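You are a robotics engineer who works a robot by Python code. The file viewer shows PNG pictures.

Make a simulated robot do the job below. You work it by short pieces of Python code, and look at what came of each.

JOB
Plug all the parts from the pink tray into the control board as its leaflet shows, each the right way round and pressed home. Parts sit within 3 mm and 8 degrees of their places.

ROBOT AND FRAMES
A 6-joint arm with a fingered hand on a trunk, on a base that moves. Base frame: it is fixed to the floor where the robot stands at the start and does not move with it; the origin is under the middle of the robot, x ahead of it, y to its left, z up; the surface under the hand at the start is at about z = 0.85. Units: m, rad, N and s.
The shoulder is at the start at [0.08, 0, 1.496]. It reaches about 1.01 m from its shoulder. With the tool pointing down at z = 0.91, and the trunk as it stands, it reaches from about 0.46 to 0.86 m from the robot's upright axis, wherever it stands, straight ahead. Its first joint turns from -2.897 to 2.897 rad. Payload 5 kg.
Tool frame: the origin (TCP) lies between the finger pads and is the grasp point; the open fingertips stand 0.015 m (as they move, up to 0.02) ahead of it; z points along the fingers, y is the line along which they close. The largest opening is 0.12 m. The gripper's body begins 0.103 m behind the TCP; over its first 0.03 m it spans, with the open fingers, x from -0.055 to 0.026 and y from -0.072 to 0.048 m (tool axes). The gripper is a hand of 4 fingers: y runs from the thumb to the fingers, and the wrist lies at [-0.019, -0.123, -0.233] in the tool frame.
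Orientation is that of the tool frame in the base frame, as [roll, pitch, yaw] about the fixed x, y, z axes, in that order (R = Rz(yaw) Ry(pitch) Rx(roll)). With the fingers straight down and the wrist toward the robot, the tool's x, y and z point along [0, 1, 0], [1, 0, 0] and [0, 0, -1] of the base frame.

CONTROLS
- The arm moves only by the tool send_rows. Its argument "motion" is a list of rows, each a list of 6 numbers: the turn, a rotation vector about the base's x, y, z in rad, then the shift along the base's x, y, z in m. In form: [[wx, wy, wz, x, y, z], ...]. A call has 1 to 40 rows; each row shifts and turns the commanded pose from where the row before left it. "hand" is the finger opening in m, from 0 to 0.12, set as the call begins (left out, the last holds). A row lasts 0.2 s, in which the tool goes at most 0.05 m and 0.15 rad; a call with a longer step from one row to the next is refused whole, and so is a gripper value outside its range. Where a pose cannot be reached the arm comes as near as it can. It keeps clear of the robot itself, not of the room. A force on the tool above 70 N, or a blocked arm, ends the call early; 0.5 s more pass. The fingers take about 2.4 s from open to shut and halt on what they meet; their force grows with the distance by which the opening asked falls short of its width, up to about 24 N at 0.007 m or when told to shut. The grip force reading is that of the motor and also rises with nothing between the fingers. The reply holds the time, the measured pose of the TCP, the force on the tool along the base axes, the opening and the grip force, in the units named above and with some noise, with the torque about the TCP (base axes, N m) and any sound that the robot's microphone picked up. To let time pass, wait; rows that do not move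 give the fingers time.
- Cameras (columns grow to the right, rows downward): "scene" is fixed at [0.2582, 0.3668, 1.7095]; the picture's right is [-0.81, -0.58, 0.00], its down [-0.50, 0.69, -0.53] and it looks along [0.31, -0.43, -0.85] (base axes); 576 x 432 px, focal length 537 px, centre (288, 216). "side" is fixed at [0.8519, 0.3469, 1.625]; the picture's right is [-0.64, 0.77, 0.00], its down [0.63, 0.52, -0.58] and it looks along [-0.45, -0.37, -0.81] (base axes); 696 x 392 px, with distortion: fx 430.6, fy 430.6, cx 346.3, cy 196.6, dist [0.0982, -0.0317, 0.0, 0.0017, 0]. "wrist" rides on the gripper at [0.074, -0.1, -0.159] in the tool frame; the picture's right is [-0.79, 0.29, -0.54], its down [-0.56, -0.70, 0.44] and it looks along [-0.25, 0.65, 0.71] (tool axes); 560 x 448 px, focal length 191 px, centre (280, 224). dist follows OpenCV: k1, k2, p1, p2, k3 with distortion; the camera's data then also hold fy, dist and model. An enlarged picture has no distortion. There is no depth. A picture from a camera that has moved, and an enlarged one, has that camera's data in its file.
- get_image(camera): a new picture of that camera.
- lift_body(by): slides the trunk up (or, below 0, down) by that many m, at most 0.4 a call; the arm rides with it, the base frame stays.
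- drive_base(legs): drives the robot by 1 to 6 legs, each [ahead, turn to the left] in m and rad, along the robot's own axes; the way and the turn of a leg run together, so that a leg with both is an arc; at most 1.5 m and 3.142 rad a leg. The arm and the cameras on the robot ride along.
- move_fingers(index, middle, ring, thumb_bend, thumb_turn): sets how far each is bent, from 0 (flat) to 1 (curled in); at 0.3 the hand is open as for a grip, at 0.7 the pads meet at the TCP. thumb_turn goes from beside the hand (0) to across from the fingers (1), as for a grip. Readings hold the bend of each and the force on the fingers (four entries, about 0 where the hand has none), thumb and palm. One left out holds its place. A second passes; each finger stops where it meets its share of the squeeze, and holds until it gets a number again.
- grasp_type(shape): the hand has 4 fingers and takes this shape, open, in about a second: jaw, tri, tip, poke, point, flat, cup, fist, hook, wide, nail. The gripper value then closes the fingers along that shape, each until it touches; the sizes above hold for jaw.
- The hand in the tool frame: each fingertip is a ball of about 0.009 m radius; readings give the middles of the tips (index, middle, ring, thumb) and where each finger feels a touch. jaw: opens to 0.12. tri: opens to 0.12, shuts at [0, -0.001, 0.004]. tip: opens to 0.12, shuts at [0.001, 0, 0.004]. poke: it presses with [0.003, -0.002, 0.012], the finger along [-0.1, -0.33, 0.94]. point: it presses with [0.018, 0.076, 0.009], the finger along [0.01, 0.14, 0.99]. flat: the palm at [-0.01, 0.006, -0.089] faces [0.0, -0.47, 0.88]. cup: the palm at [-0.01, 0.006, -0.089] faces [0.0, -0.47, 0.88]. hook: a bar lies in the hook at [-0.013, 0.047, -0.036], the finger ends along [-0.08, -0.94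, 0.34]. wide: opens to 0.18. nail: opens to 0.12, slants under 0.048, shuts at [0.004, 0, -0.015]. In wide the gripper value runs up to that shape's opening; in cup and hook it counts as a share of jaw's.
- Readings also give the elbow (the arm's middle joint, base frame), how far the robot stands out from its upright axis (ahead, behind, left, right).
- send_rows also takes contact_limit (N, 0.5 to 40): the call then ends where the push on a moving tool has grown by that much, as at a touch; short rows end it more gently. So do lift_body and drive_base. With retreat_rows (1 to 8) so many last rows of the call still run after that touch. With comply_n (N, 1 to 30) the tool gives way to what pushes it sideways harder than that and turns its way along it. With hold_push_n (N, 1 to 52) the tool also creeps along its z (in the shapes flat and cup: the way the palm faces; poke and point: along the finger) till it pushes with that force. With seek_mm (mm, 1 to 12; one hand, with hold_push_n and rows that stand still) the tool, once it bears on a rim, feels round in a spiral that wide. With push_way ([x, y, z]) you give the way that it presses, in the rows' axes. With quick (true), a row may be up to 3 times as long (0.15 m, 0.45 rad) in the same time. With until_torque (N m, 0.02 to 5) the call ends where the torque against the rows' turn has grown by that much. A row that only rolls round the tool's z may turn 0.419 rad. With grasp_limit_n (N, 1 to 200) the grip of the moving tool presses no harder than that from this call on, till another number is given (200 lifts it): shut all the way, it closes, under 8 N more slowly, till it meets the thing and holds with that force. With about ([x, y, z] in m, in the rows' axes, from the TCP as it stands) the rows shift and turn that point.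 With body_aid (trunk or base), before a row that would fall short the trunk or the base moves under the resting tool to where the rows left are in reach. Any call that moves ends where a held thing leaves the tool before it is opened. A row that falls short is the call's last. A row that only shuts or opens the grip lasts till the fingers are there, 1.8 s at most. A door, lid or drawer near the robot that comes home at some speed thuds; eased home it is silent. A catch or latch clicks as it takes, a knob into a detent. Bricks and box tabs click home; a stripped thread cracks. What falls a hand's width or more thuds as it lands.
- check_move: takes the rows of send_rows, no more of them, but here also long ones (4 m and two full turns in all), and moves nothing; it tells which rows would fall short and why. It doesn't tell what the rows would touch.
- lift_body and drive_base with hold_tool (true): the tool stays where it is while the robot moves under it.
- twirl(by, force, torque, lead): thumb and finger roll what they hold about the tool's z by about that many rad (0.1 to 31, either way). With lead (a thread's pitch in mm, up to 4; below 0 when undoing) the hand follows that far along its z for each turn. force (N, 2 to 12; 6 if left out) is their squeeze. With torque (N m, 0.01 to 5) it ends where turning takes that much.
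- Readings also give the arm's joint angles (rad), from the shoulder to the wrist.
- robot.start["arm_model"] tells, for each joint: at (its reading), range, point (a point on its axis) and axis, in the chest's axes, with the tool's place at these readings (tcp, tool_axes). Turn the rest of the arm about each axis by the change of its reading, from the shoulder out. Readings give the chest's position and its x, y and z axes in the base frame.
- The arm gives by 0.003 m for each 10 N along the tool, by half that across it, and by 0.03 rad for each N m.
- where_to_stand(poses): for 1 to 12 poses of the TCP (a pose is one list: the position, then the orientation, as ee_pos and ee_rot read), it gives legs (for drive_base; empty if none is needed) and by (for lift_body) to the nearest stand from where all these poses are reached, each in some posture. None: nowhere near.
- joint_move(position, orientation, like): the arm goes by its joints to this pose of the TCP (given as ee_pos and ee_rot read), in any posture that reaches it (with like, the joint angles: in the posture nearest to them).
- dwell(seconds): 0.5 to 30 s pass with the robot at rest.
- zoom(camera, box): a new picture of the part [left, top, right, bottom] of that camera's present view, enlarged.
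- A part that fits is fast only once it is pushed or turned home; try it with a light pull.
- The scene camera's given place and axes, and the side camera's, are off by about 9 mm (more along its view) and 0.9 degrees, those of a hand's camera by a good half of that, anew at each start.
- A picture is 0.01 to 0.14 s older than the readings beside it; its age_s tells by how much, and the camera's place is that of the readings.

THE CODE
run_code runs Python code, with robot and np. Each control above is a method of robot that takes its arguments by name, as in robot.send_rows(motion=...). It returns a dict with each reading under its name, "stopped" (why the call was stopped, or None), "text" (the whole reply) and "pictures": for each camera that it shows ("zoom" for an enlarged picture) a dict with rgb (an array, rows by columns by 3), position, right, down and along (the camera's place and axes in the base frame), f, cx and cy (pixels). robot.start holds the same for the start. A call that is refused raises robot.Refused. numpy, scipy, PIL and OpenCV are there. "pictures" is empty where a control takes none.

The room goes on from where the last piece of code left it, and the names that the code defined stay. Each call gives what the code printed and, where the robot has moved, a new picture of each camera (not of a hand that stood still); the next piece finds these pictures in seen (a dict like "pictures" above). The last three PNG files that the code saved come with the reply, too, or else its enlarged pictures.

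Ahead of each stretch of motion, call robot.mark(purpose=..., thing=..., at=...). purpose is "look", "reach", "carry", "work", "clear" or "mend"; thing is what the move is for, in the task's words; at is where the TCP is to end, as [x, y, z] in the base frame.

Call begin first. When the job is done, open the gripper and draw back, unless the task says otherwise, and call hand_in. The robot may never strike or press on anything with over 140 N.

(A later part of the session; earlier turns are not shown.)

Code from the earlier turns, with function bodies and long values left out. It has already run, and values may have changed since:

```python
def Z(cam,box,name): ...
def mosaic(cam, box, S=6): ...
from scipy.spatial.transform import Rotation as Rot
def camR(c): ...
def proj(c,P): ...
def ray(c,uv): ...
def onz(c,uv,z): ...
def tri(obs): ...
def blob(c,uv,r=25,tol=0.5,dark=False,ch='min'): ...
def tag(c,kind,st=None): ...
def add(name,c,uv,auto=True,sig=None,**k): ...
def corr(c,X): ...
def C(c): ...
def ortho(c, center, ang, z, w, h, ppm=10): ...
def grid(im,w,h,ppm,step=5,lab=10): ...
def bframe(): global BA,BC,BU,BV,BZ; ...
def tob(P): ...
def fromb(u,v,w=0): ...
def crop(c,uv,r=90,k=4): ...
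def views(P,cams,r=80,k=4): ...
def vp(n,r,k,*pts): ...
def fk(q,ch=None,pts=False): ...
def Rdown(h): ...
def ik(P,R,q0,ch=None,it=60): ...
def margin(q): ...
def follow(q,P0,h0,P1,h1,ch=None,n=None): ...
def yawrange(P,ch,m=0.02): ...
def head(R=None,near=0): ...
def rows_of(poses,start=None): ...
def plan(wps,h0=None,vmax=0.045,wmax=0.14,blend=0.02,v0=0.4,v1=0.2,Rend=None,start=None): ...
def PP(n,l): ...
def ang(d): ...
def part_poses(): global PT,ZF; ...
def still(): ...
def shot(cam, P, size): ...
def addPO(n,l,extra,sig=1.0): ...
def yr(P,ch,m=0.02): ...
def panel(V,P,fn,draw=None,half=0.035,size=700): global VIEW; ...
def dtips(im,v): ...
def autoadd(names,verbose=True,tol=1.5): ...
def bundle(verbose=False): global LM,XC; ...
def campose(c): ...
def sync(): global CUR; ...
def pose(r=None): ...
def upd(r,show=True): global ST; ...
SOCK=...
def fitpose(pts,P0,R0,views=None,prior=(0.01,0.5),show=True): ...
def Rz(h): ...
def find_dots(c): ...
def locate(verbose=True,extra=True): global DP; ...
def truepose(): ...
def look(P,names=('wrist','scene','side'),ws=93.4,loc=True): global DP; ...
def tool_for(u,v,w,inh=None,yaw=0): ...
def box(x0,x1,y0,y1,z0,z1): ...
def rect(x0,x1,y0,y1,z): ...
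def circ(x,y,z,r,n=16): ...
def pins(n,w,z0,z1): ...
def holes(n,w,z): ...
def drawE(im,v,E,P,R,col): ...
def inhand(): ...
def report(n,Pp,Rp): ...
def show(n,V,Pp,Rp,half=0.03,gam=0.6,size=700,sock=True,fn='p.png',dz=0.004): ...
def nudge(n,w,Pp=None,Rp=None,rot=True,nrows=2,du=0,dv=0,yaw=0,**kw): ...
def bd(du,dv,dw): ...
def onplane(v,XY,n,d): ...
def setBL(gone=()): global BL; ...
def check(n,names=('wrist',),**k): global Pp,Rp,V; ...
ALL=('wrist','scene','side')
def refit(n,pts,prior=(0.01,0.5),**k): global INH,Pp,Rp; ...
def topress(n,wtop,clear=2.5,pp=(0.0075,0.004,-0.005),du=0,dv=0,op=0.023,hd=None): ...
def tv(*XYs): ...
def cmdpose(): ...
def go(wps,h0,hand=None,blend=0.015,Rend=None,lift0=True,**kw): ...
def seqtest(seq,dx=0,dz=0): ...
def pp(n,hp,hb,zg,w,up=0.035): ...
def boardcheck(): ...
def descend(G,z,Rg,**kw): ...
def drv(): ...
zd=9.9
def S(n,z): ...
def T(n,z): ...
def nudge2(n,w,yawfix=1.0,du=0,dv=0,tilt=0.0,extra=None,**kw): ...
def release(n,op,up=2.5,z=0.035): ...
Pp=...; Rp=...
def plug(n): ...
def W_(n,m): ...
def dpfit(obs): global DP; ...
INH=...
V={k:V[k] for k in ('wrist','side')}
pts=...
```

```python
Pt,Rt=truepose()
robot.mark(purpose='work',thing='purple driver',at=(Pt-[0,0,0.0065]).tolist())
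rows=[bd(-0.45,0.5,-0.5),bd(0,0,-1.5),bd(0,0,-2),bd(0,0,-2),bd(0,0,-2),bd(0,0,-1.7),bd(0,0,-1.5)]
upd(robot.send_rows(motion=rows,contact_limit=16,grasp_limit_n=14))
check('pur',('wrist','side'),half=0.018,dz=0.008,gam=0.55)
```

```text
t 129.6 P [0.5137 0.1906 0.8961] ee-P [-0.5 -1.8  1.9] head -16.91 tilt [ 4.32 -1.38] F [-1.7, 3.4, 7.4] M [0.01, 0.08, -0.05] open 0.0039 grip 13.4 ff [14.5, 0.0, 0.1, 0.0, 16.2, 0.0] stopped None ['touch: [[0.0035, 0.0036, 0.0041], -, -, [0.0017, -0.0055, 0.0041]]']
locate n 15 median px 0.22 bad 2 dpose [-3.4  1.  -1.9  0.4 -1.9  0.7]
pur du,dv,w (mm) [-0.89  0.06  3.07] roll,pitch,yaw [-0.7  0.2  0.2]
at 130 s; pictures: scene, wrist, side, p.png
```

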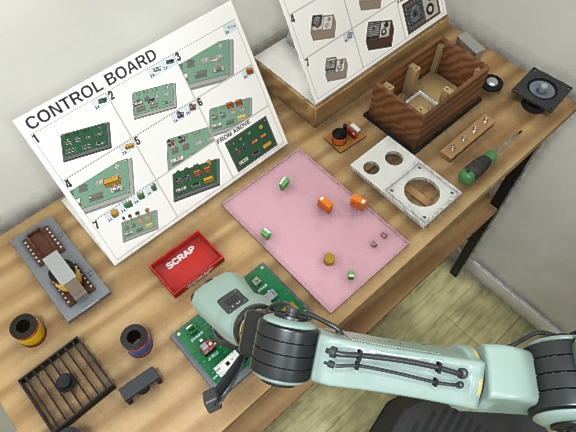

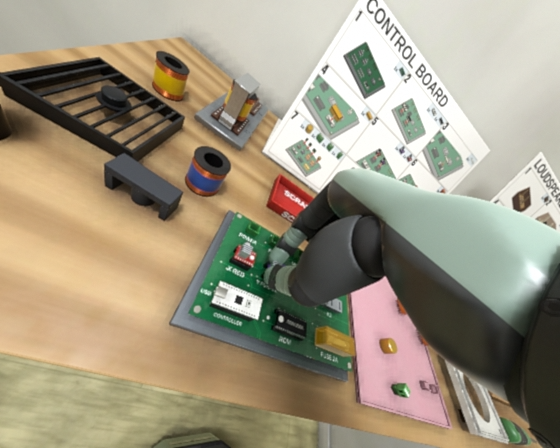

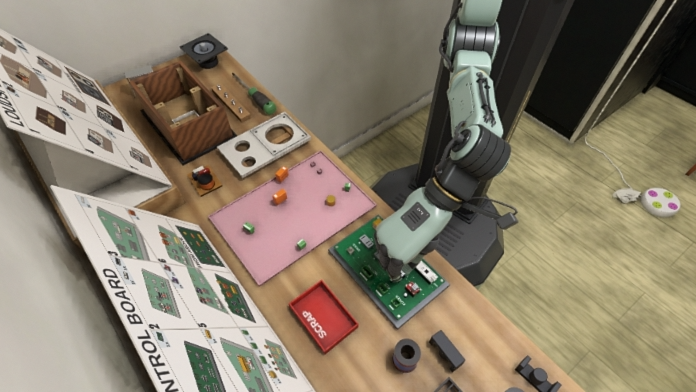

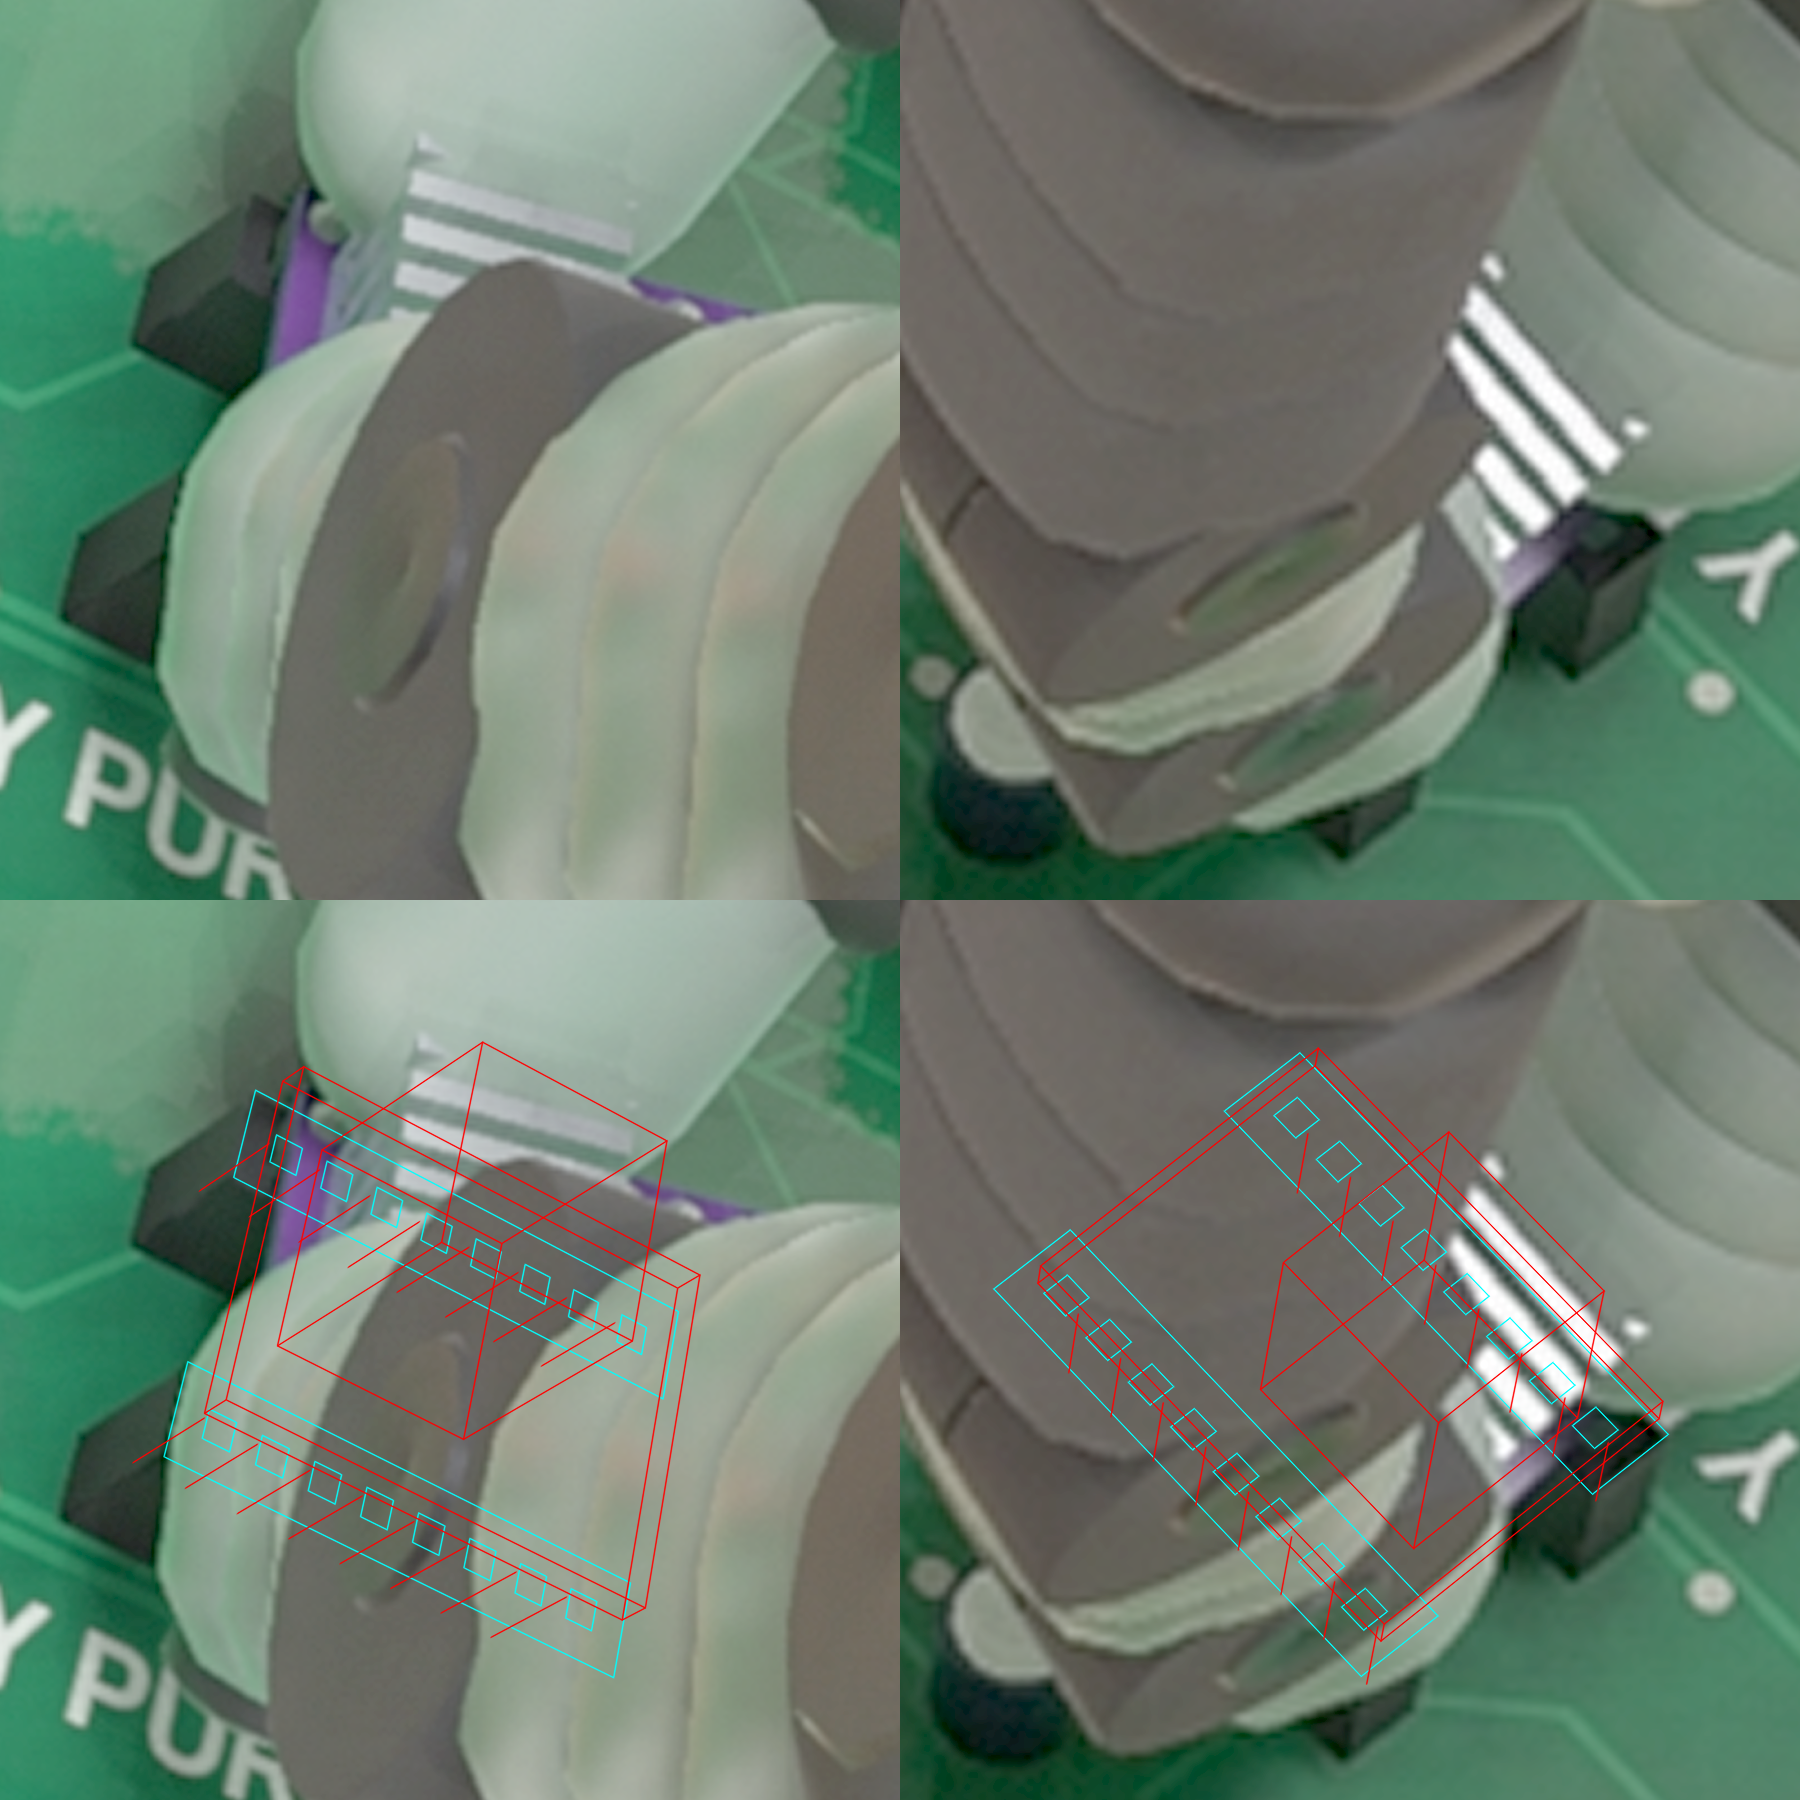

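```python
INH0=INH
pts=[((-8.5,2.03,21.2),(411,184)),((0.5,2.03,21.2),(631,245)),((-8.5,0,21.2),(404,229)),((-8.5,-2.03,21.2),(396,275)),((-8.5,4.05,21.2),(419,143)),((-8.89,6.35,zd),(324,218)),
((-8.5,-4.05,21.2),(1642,433)),((-8.5,-2.03,21.2),(1612,464)),((-8.5,0,21.2),(1577,496)),((-8.5,2.03,21.2),(1541,527)),((-8.5,4.05,21.2),(1506,556)),((0.5,-4.05,21.2),(1487,260)),((0.5,-2.03,21.2),(1462,288))]
refit('pur',pts,half=0.018,dz=0.008,gam=0.55)
for m in [(-8.89,6.35,0),(-8.89,-6.35,0),(8.89,6.35,0),(8.89,-6.35,0),(0,6.35,0),(-4,0,18)]:
    print(m,(tob(Pp+Rp@np.array(m)/1000)-[*SOCK['pur'],0]).round(2))
```

```text
fit P [0.5135 0.1833 0.877 ] rpy [ -1.2 -14.7 -97.8] res [-1, 0, -3, 2, -1, 1, 0, 1, -2, -5, 2, 0, 4, -2, -1, -2, -1, -2, -1, -1, -1, 2, 5, -2, -6, 2]
pur du,dv,w (mm) [1.82 0.1  5.73] roll,pitch,yaw [ -1.2 -14.7   3.7]
INH [-5.2463 -0.6053 19.8419]
(-8.89, 6.35, 0) [-7.15  5.87  3.34]
(-8.89, -6.35, 0) [-6.38 -6.8   3.59]
(8.89, 6.35, 0) [10.01  7.    7.86]
(8.89, -6.35, 0) [10.78 -5.68  8.11]
(0, 6.35, 0) [1.43 6.44 5.6 ]
(-4, 0, 18) [-6.63 -0.09 22.12]
at 130 s; pictures: p.png
```

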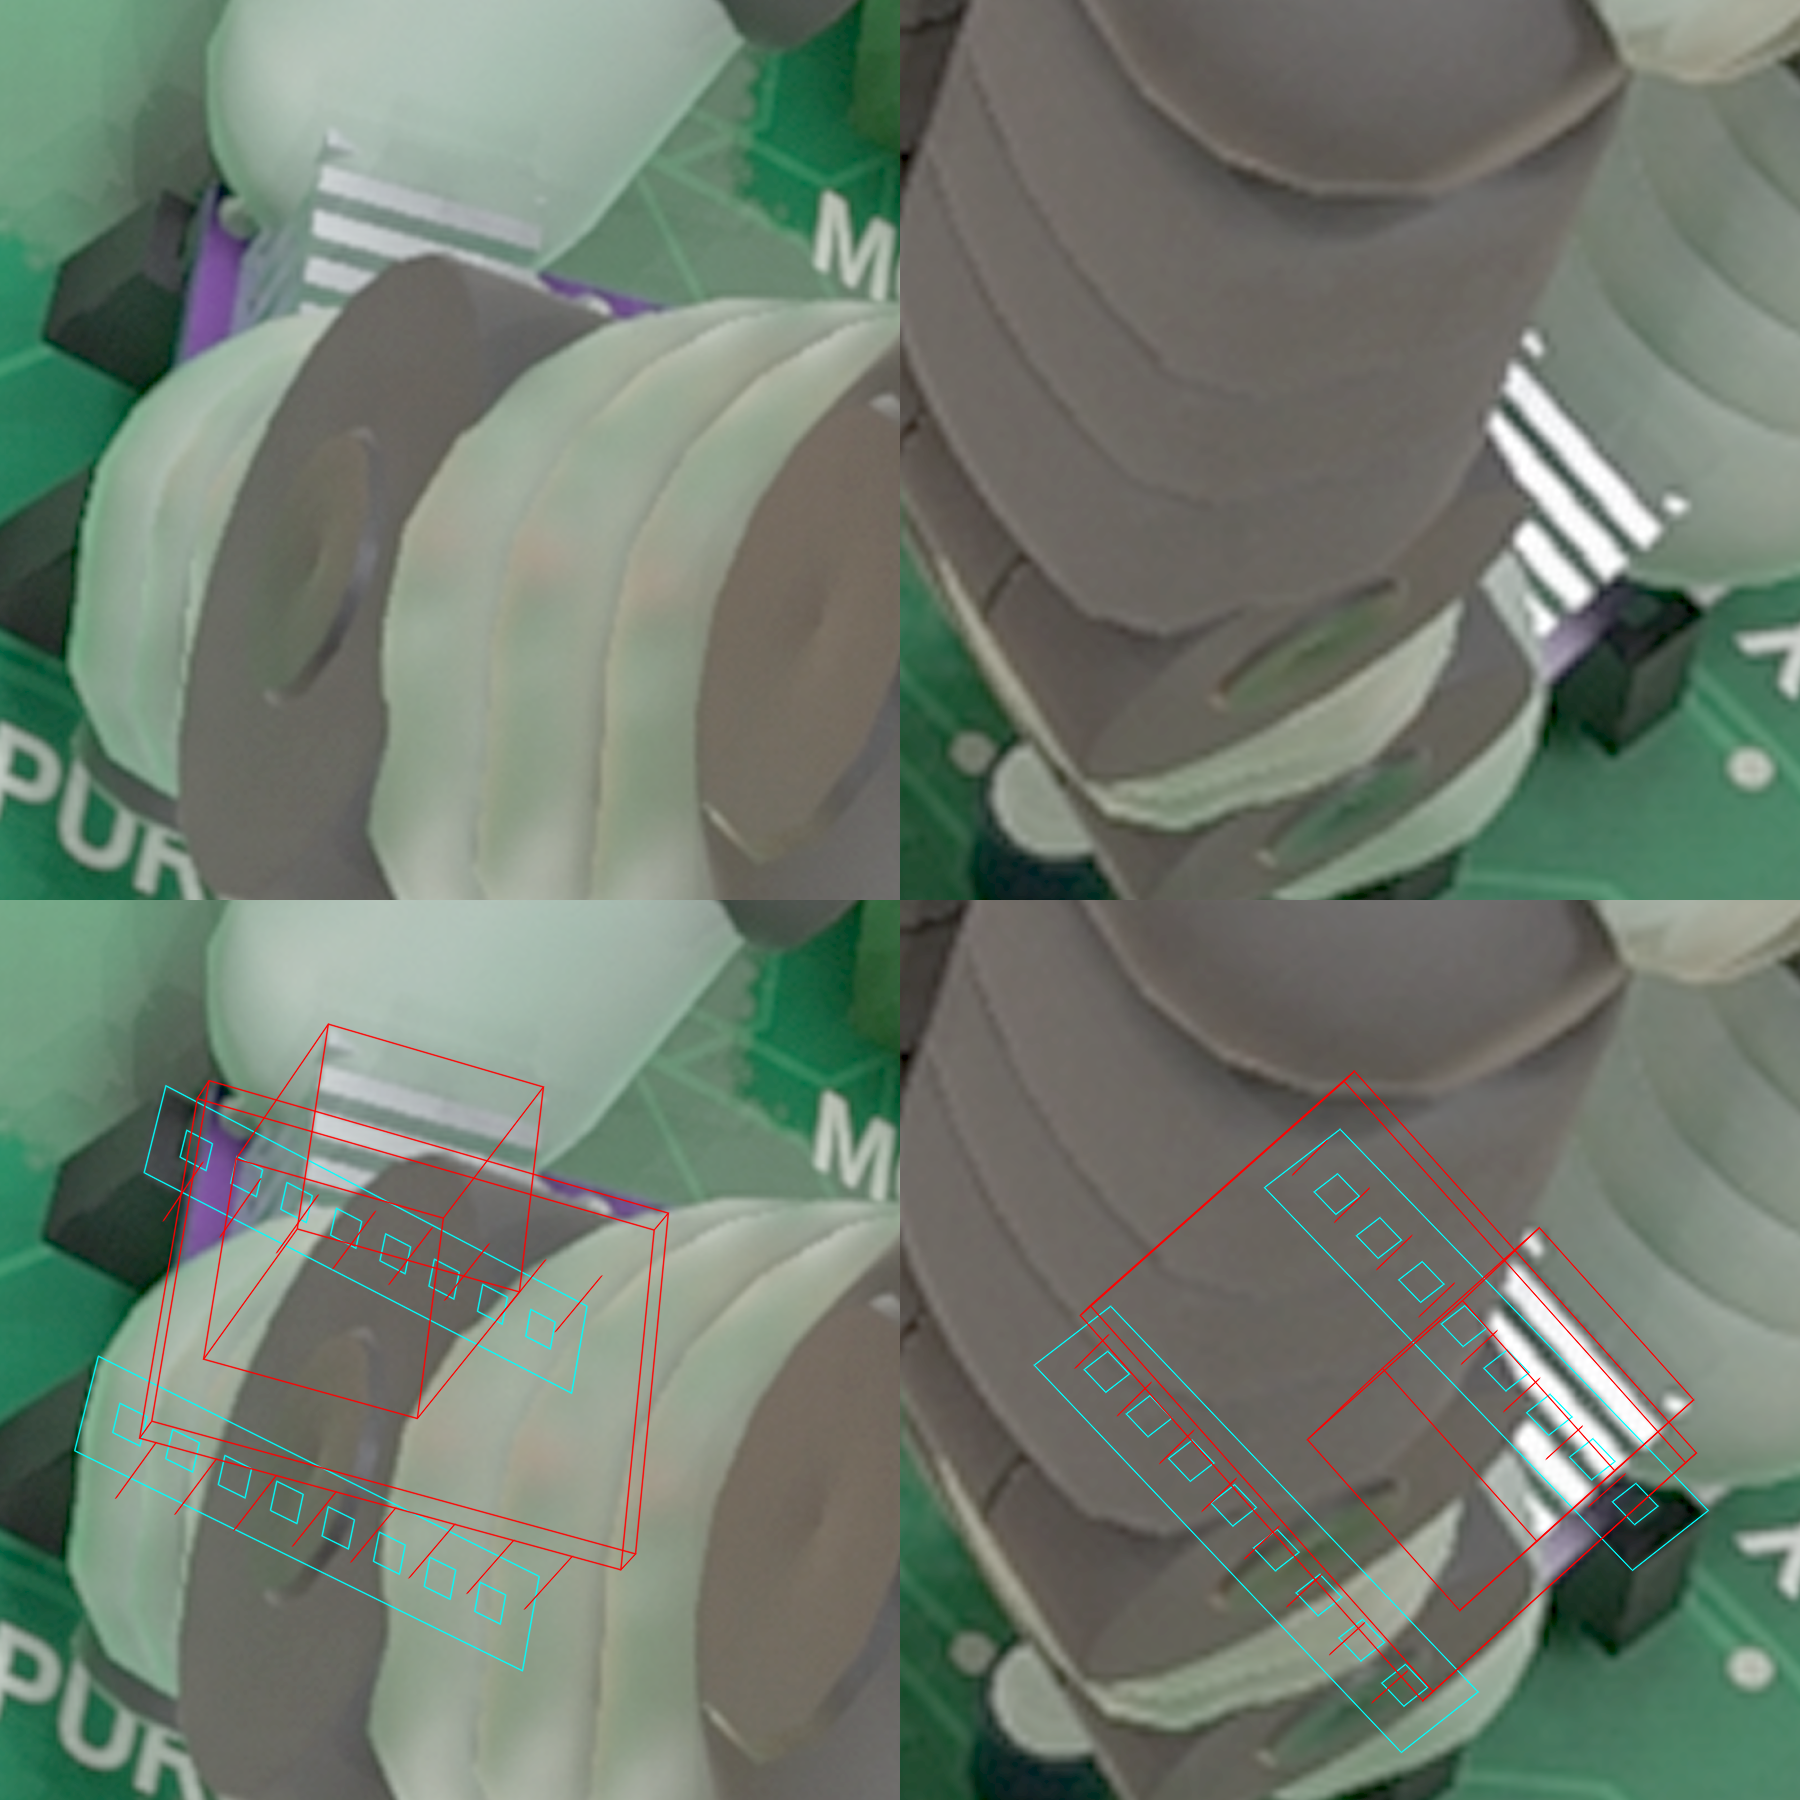

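```python
def part2tool(u,v,w,rpy,n):
    Rq=Rz(np.degrees(BA))@Rot.from_euler('xyz',rpy,degrees=True).as_matrix();Rt_=Rq@INH[1].T
    return fromb(SOCK[n][0]+u,SOCK[n][1]+v,w)-Rt_@INH[0],Rt_
ps=[part2tool(1.5,0.1,7.3,(-1.2,-14.7,3.7),'pur'),part2tool(0.9,0,8.6,(-0.8,-10.3,3.0),'pur'),part2tool(0.3,0,9.5,(-0.4,-5,2.2),'pur'),part2tool(0,0,10.0,(0,0,1.5),'pur')]
rows=rows_of(ps,cmdpose());print(np.round(rows,4))
t=robot.check_move(motion=rows)['text'].split('\n')[0];print(t)
if 'every row' in t:
    robot.mark(purpose='mend',thing='purple driver',at=ps[-1][0].tolist())
    upd(robot.send_rows(motion=rows,contact_limit=15))
    check('pur',ALL,half=0.018,dz=0.007,gam=0.55)
```

```text
[[ 0.0005  0.0005 -0.001  -0.0002  0.0008  0.0039]
 [ 0.075  -0.0177 -0.0107 -0.0003 -0.0009  0.0017]
 [ 0.0903 -0.0213 -0.013  -0.0003 -0.0012  0.0012]
 [ 0.0848 -0.0216 -0.0119 -0.0004 -0.0014  0.0006]]
every row is in reach
t 130.9 P [0.5122 0.1846 0.9007] ee-P [0.3 0.2 0.7] head -20.23 tilt [ 7.64 12.44] F [-0.7, 0.6, 2.0] M [-0.01, -0.01, -0.03] open 0.0038 grip 14.1 ff [14.1, 0.0, 0.1, 0.0, 14.1, 0.0] stopped None ['touch: [[0.0031, 0.004, 0.0047], -, -, [0.0016, -0.0045, 0.004]]']
locate n 15 median px 0.16 bad 1 dpose [-2.2  0.6  0.7  0.4 -0.5  0.5]
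pur du,dv,w (mm) [ 1.43 -0.46  9.39] roll,pitch,yaw [-0.3 -0.1  1.4]
at 131 s; pictures: scene, wrist, side, p.png
```

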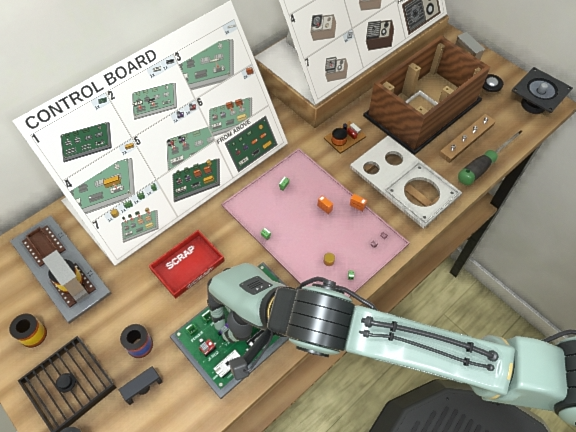

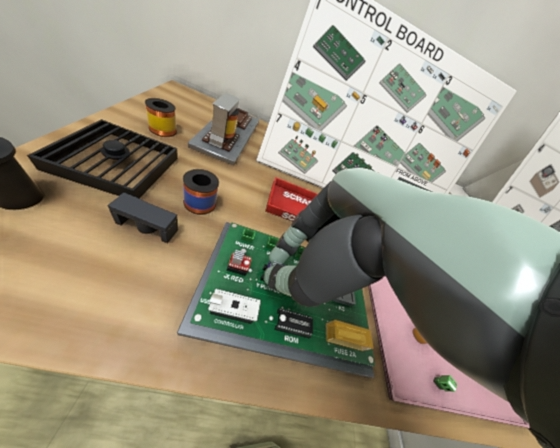

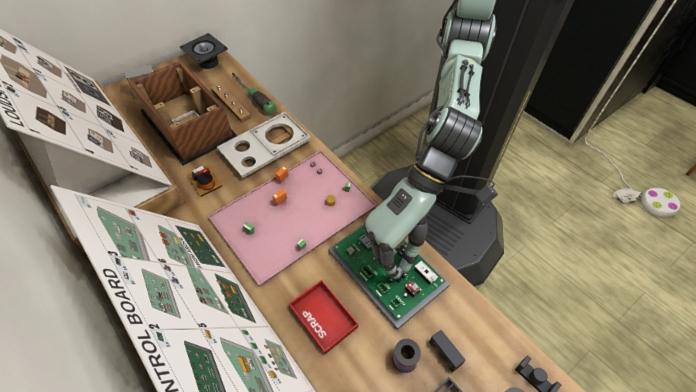

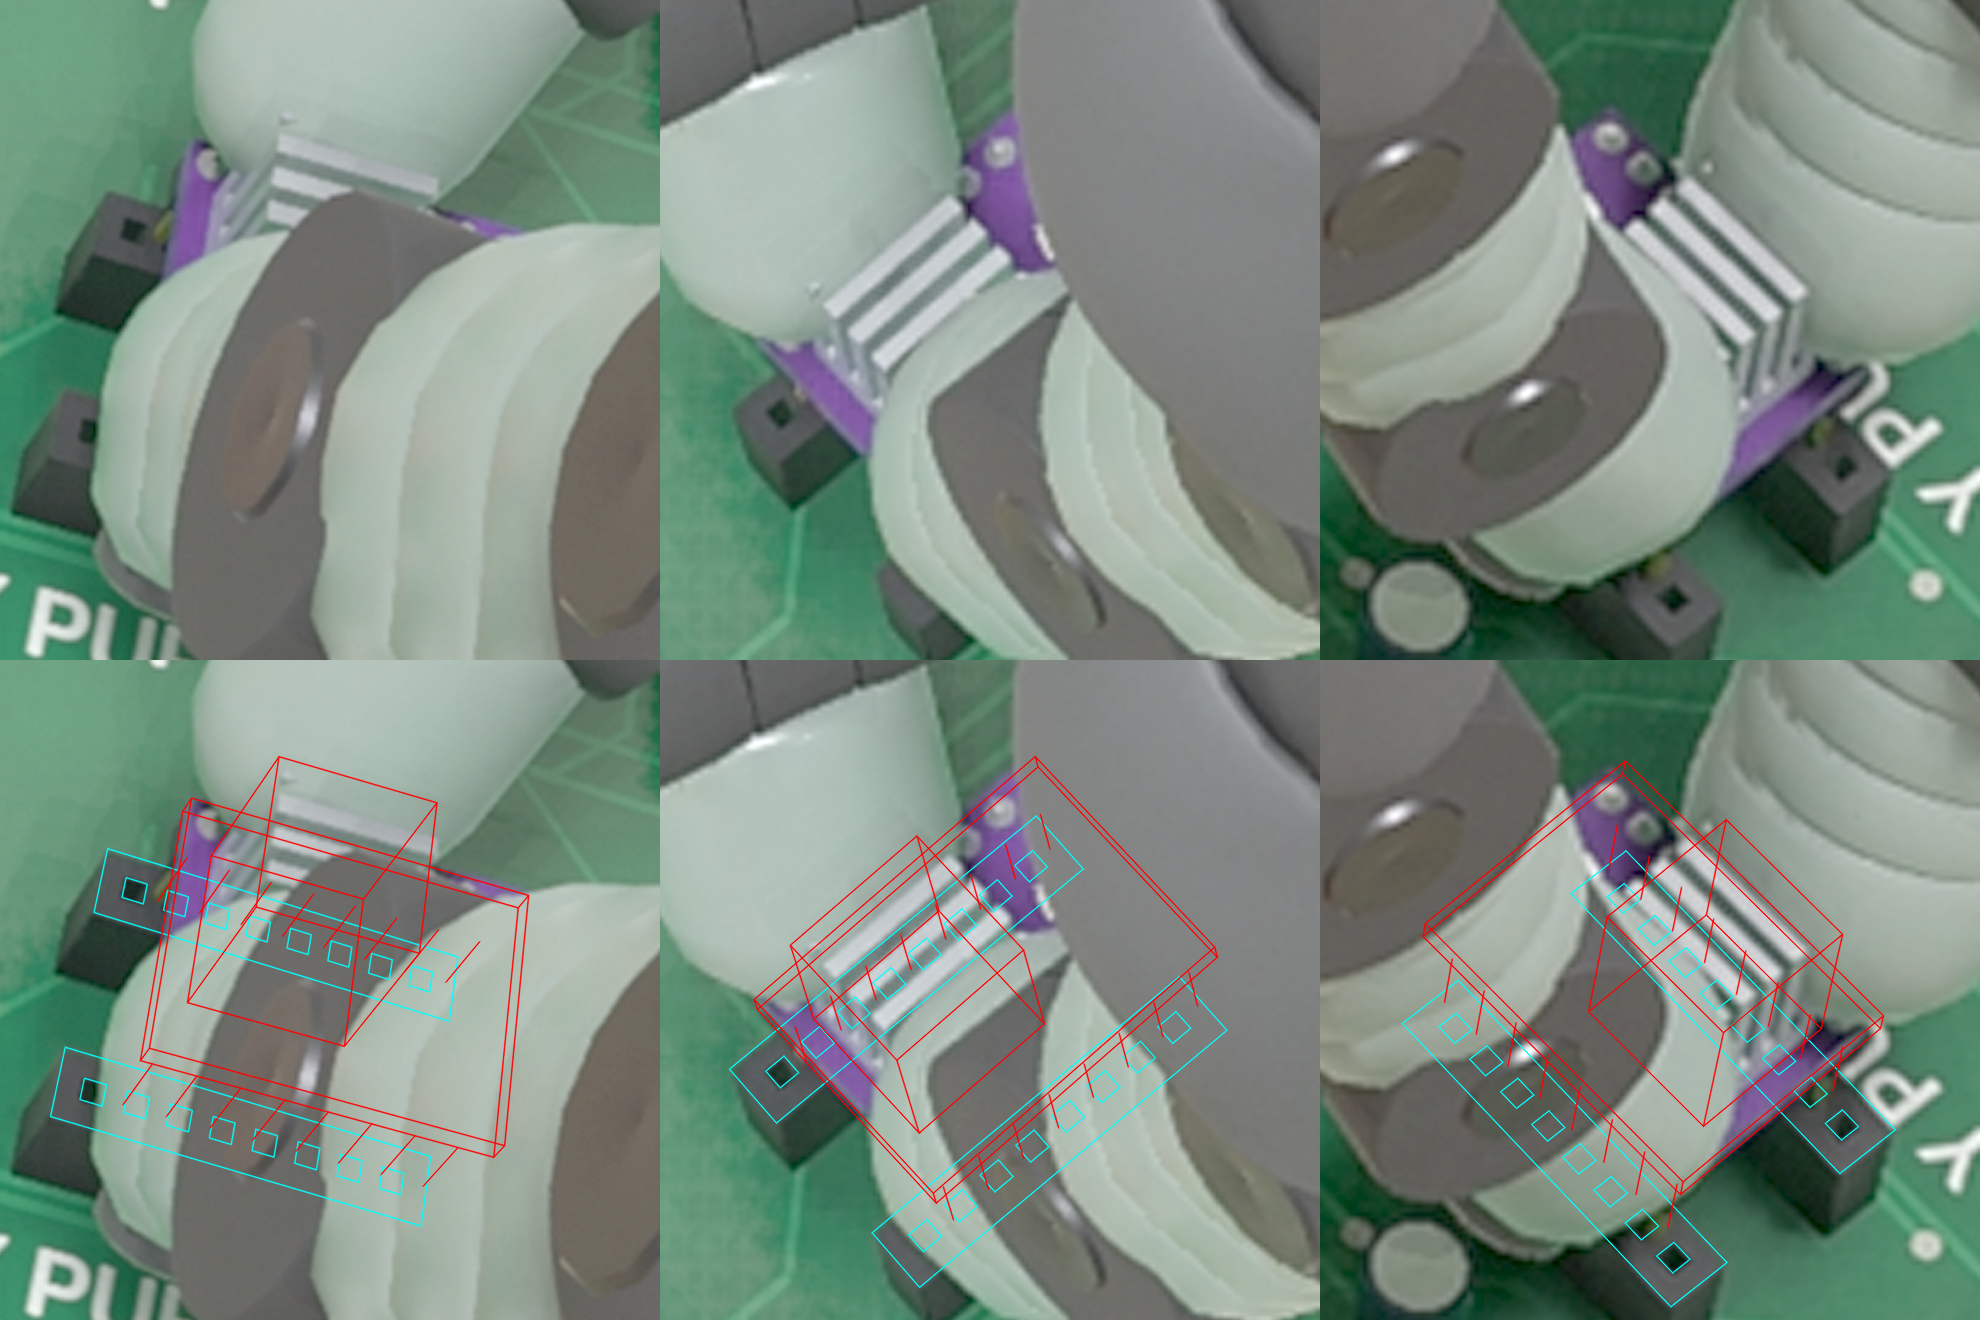

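```python
zt=21.0
pts=[((-8.89,6.35,zd),(207,159)),((-8.5,2.03,zt),(279,146)),((0.5,2.03,zt),(437,189)),((-8.5,0,zt),(273,178)),((-8.5,-2.03,zt),(268,210)),((-8.89,6.35,0),(155,238)),
((8.89,6.35,zd),(1000,152)),((6.35,6.35,zd),(968,183)),((-8.5,2.03,zt),(829,311)),((0.5,2.03,zt),(955,203)),((-8.5,0,zt),(853,337)),((0.5,0,zt),(979,227)),((-8.5,-2.03,zt),(878,362)),((0.5,-2.03,zt),(1003,252)),((-8.89,6.35,0),(803,396)),
((8.89,-6.35,zd),(1609,136)),((6.35,-6.35,zd),(1641,168)),((0.5,-2.03,zt),(1681,184)),((-8.5,-2.03,zt),(1800,297)),((0.5,0,zt),(1655,205)),((-8.5,0,zt),(1775,319)),((0.5,2.03,zt),(1630,227)),((-8.5,2.03,zt),(1750,341)),((-8.89,-6.35,0),(1820,443)),((-8.89,6.35,0),(1655,575)),((10.15,-7.65,9.6),(1612,106))]
refit('pur',pts,half=0.018,dz=0.007,gam=0.55)
def pinsrep(n,a=8.89,b=6.35):
    print([ (tob(Pp+Rp@np.array(m)/1000)-[*SOCK[n],0]-np.array(m)).round(2).tolist() for m in [(-a,b,0),(-a,-b,0),(a,b,0),(a,-b,0)]])
pinsrep('pur')
```

```text
fit P [0.5137 0.1841 0.8801] rpy [  1.    2.3 -98.3] res [2, 1, 0, -2, -1, 0, 2, 1, 3, 3, -6, -4, 24, -28, 22, -29, -1, 3, -3, 1, 0, 3, -2, 2, 0, 3, -1, 2, -8, 7, 2, 5, 3, 3, 1, 4, 2, -1, 1, 5, 1, 0, 0, 6, 0, 1, 10, -5, 16, 3, -2, 9]
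pur du,dv,w (mm) [1.05 0.15 8.84] roll,pitch,yaw [1.  2.3 3.3]
INH [-4.9362 -0.0871 20.522 ]
[[0.71, -0.37, 9.31], [1.43, -0.34, 9.09], [0.67, 0.64, 8.58], [1.38, 0.67, 8.36]]
at 131 s; pictures: p.png
```

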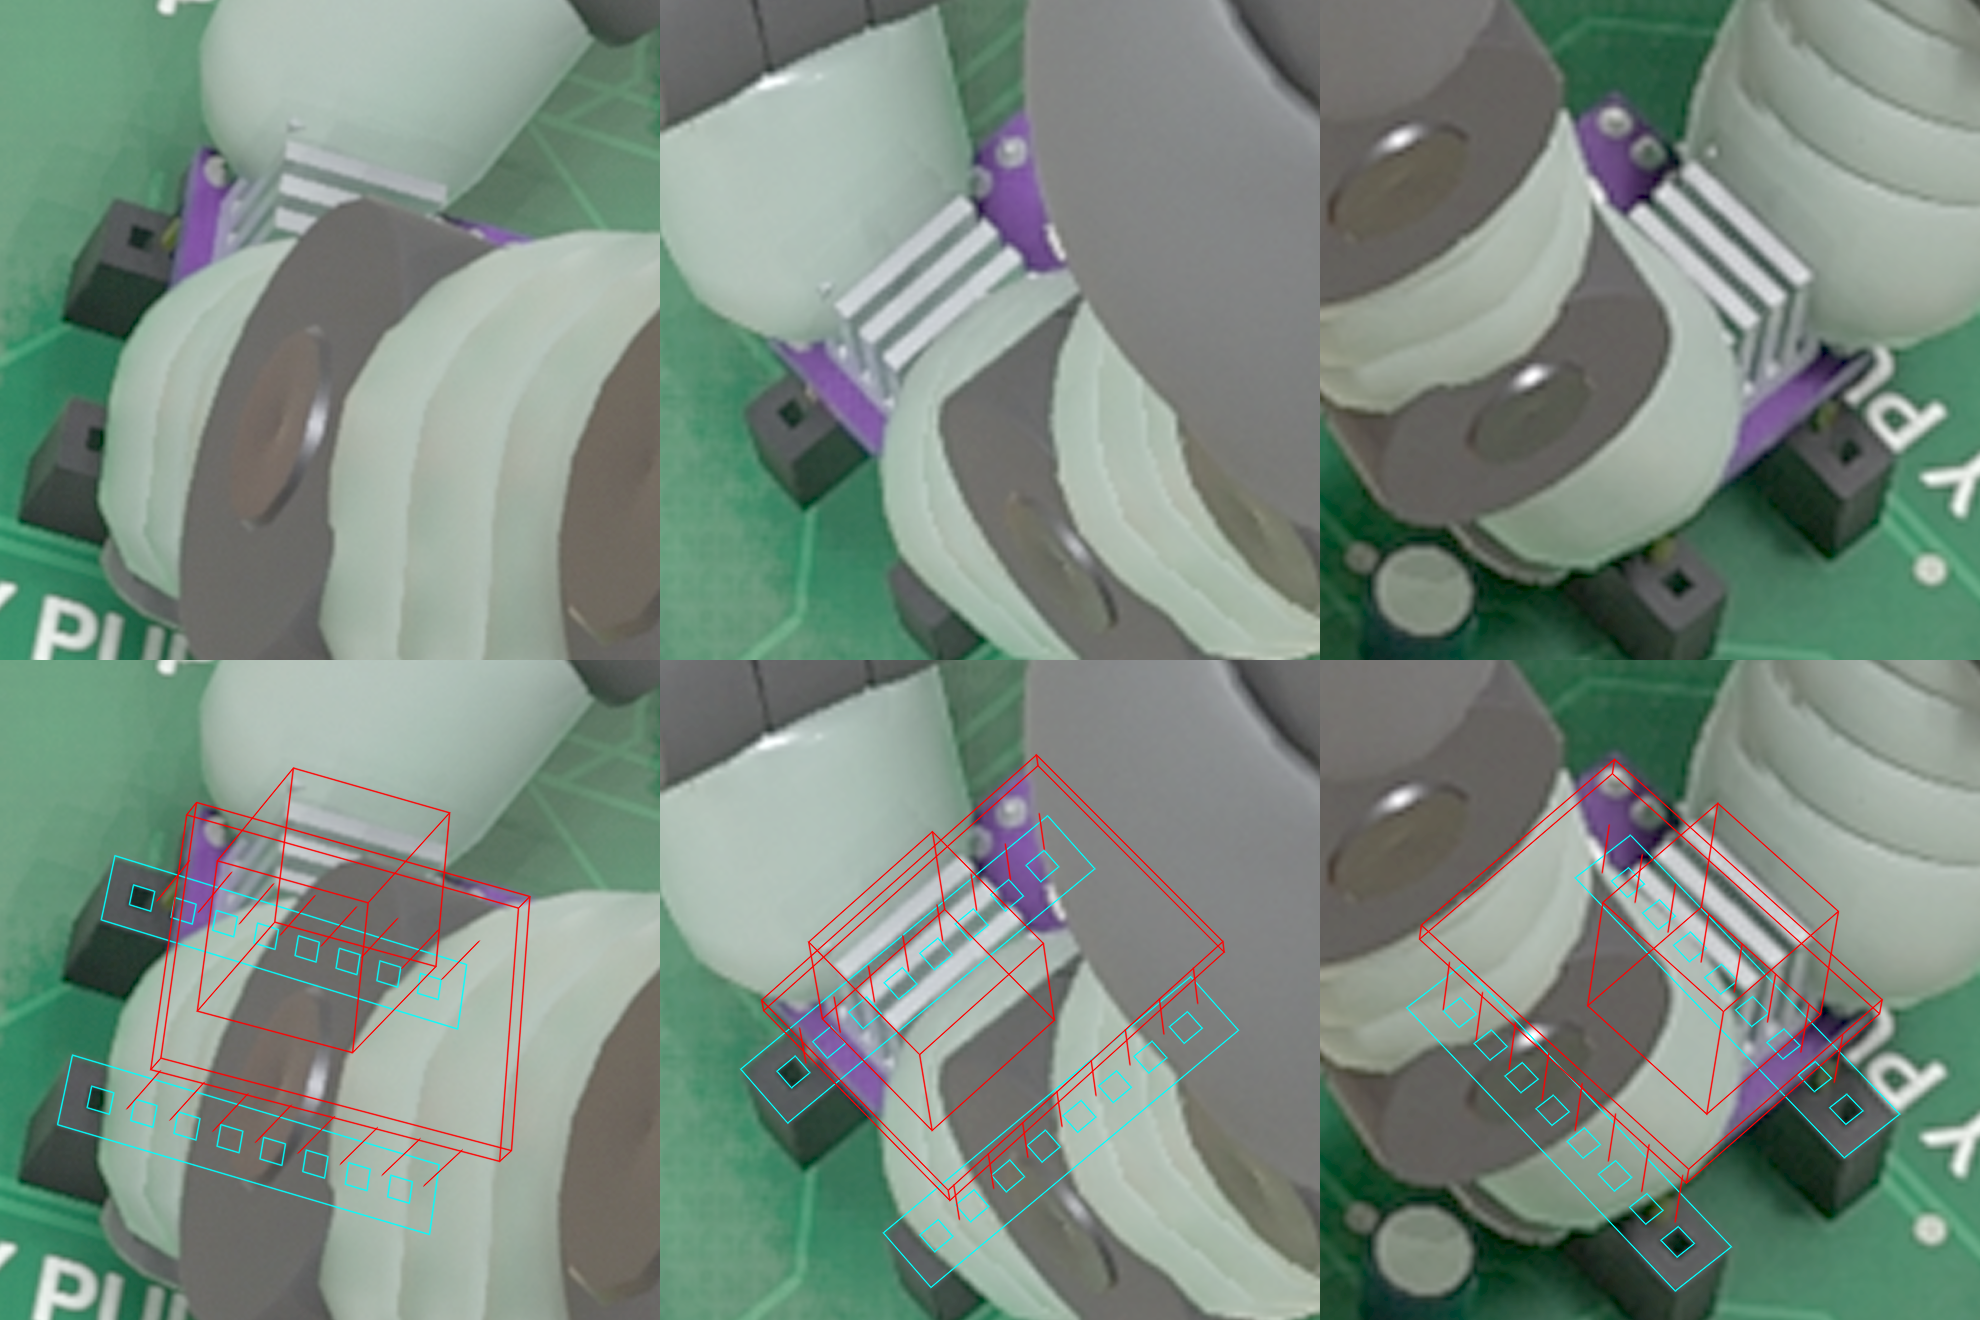

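```python
pts=[((-8.89,6.35,zd),(215,168)),((-8.5,2.03,zt),(286,153)),((0.5,2.03,zt),(445,196)),((-8.5,0,zt),(281,185)),((-8.5,-2.03,zt),(276,217)),((-8.89,6.35,0),(163,246)),
((6.35,6.35,zd),(1011,152)),((3.81,6.35,zd),(979,182)),((-8.5,2.03,zt),(840,310)),((0.5,2.03,zt),(966,202)),((-8.5,0,zt),(864,336)),((0.5,0,zt),(990,226)),((-8.5,-2.03,zt),(889,361)),((0.5,-2.03,zt),(1014,251)),((-8.89,6.35,0),(814,395)),
((8.89,-6.35,zd),(1614,120)),((6.35,-6.35,zd),(1646,152)),((0.5,-2.03,zt),(1686,168)),((-8.5,-2.03,zt),(1805,281)),((0.5,0,zt),(1660,189)),((-8.5,0,zt),(1780,303)),((0.5,2.03,zt),(1635,211)),((-8.5,2.03,zt),(1755,325)),((-8.89,-6.35,0),(1825,427)),((-8.89,6.35,0),(1660,559)),((10.15,-7.65,9.6),(1617,90))]
refit('pur',pts,half=0.018,dz=0.007,gam=0.55);pinsrep('pur')
```

```text
fit P [0.5135 0.1836 0.8801] rpy [  1.1   1.2 -99.5] res [9, 0, 3, -2, 2, 2, 3, 1, 3, 3, 4, -3, -2, -2, -5, -1, 0, 2, 0, 1, 1, 2, 0, 3, 0, 3, 1, 3, -1, 0, 2, -1, 3, -2, 1, 3, 0, 2, 0, 3, -2, 2, -1, 3, -3, 2, 2, -6, 5, -1, -1, 3]
pur du,dv,w (mm) [1.55 0.14 8.83] roll,pitch,yaw [1.1 1.2 2. ]
INH [-5.4181 -0.0221 20.4083]
[[1.33, -0.18, 9.14], [1.78, -0.17, 8.91], [1.32, 0.45, 8.75], [1.76, 0.46, 8.52]]
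at 131 s; pictures: p.png
```

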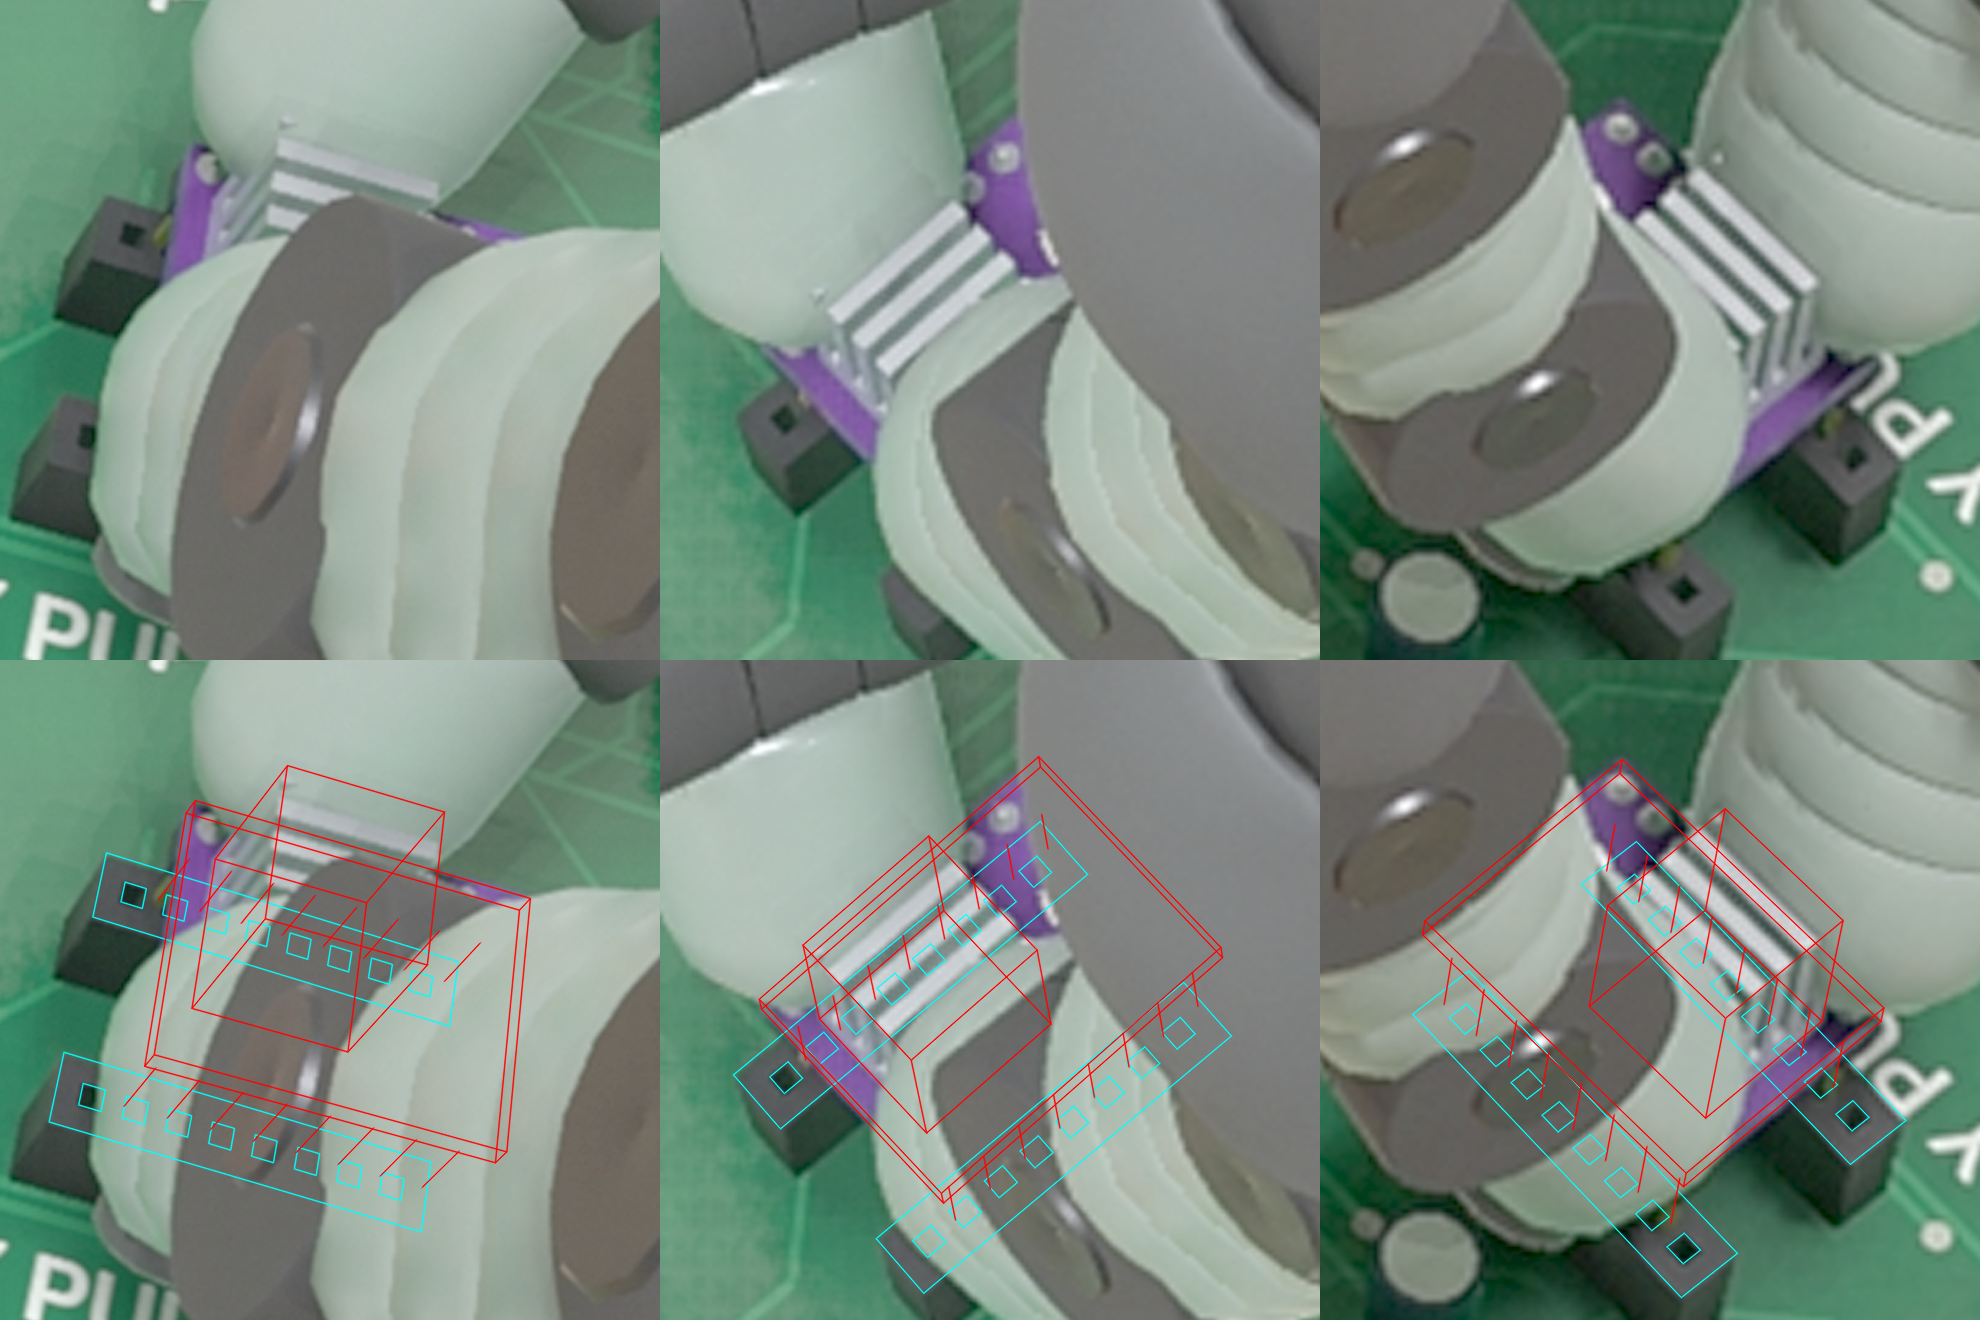

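```python
ps=[part2tool(1.1,0.1,9.3,(0.8,0.9,1.4),'pur'),part2tool(-0.1,0,9.2,(0.3,0.3,0),'pur')]
upd(robot.send_rows(motion=rows_of(ps,cmdpose())))
check('pur',ALL,half=0.018,dz=0.007,gam=0.55);pinsrep('pur')
```

```text
t 131.7 P [0.512  0.1876 0.9015] ee-P [-0.8 -1.2  1.3] head -22.46 tilt [ 7.44 11.52] F [-0.5, -0.2, -0.1] M [0.01, -0.02, 0.0] open 0.0038 grip 13.8 ff [13.9, 0.0, 0.0, 0.1, 13.7, 0.0] stopped None ['touch: [[0.0029, 0.0034, 0.0047], -, -, [0.0018, -0.0052, 0.0041]]']
locate n 15 median px 0.16 bad 2 dpose [-1.9  0.8  0.8  0.7 -1.  -0.3]
pur du,dv,w (mm) [-0.51 -0.48  8.79] roll,pitch,yaw [ 0.5  0.5 -0.2]
[[-0.48, -0.45, 8.92], [-0.54, -0.44, 8.81], [-0.48, -0.52, 8.77], [-0.54, -0.52, 8.66]]
at 132 s; pictures: scene, wrist, side, p.png
```

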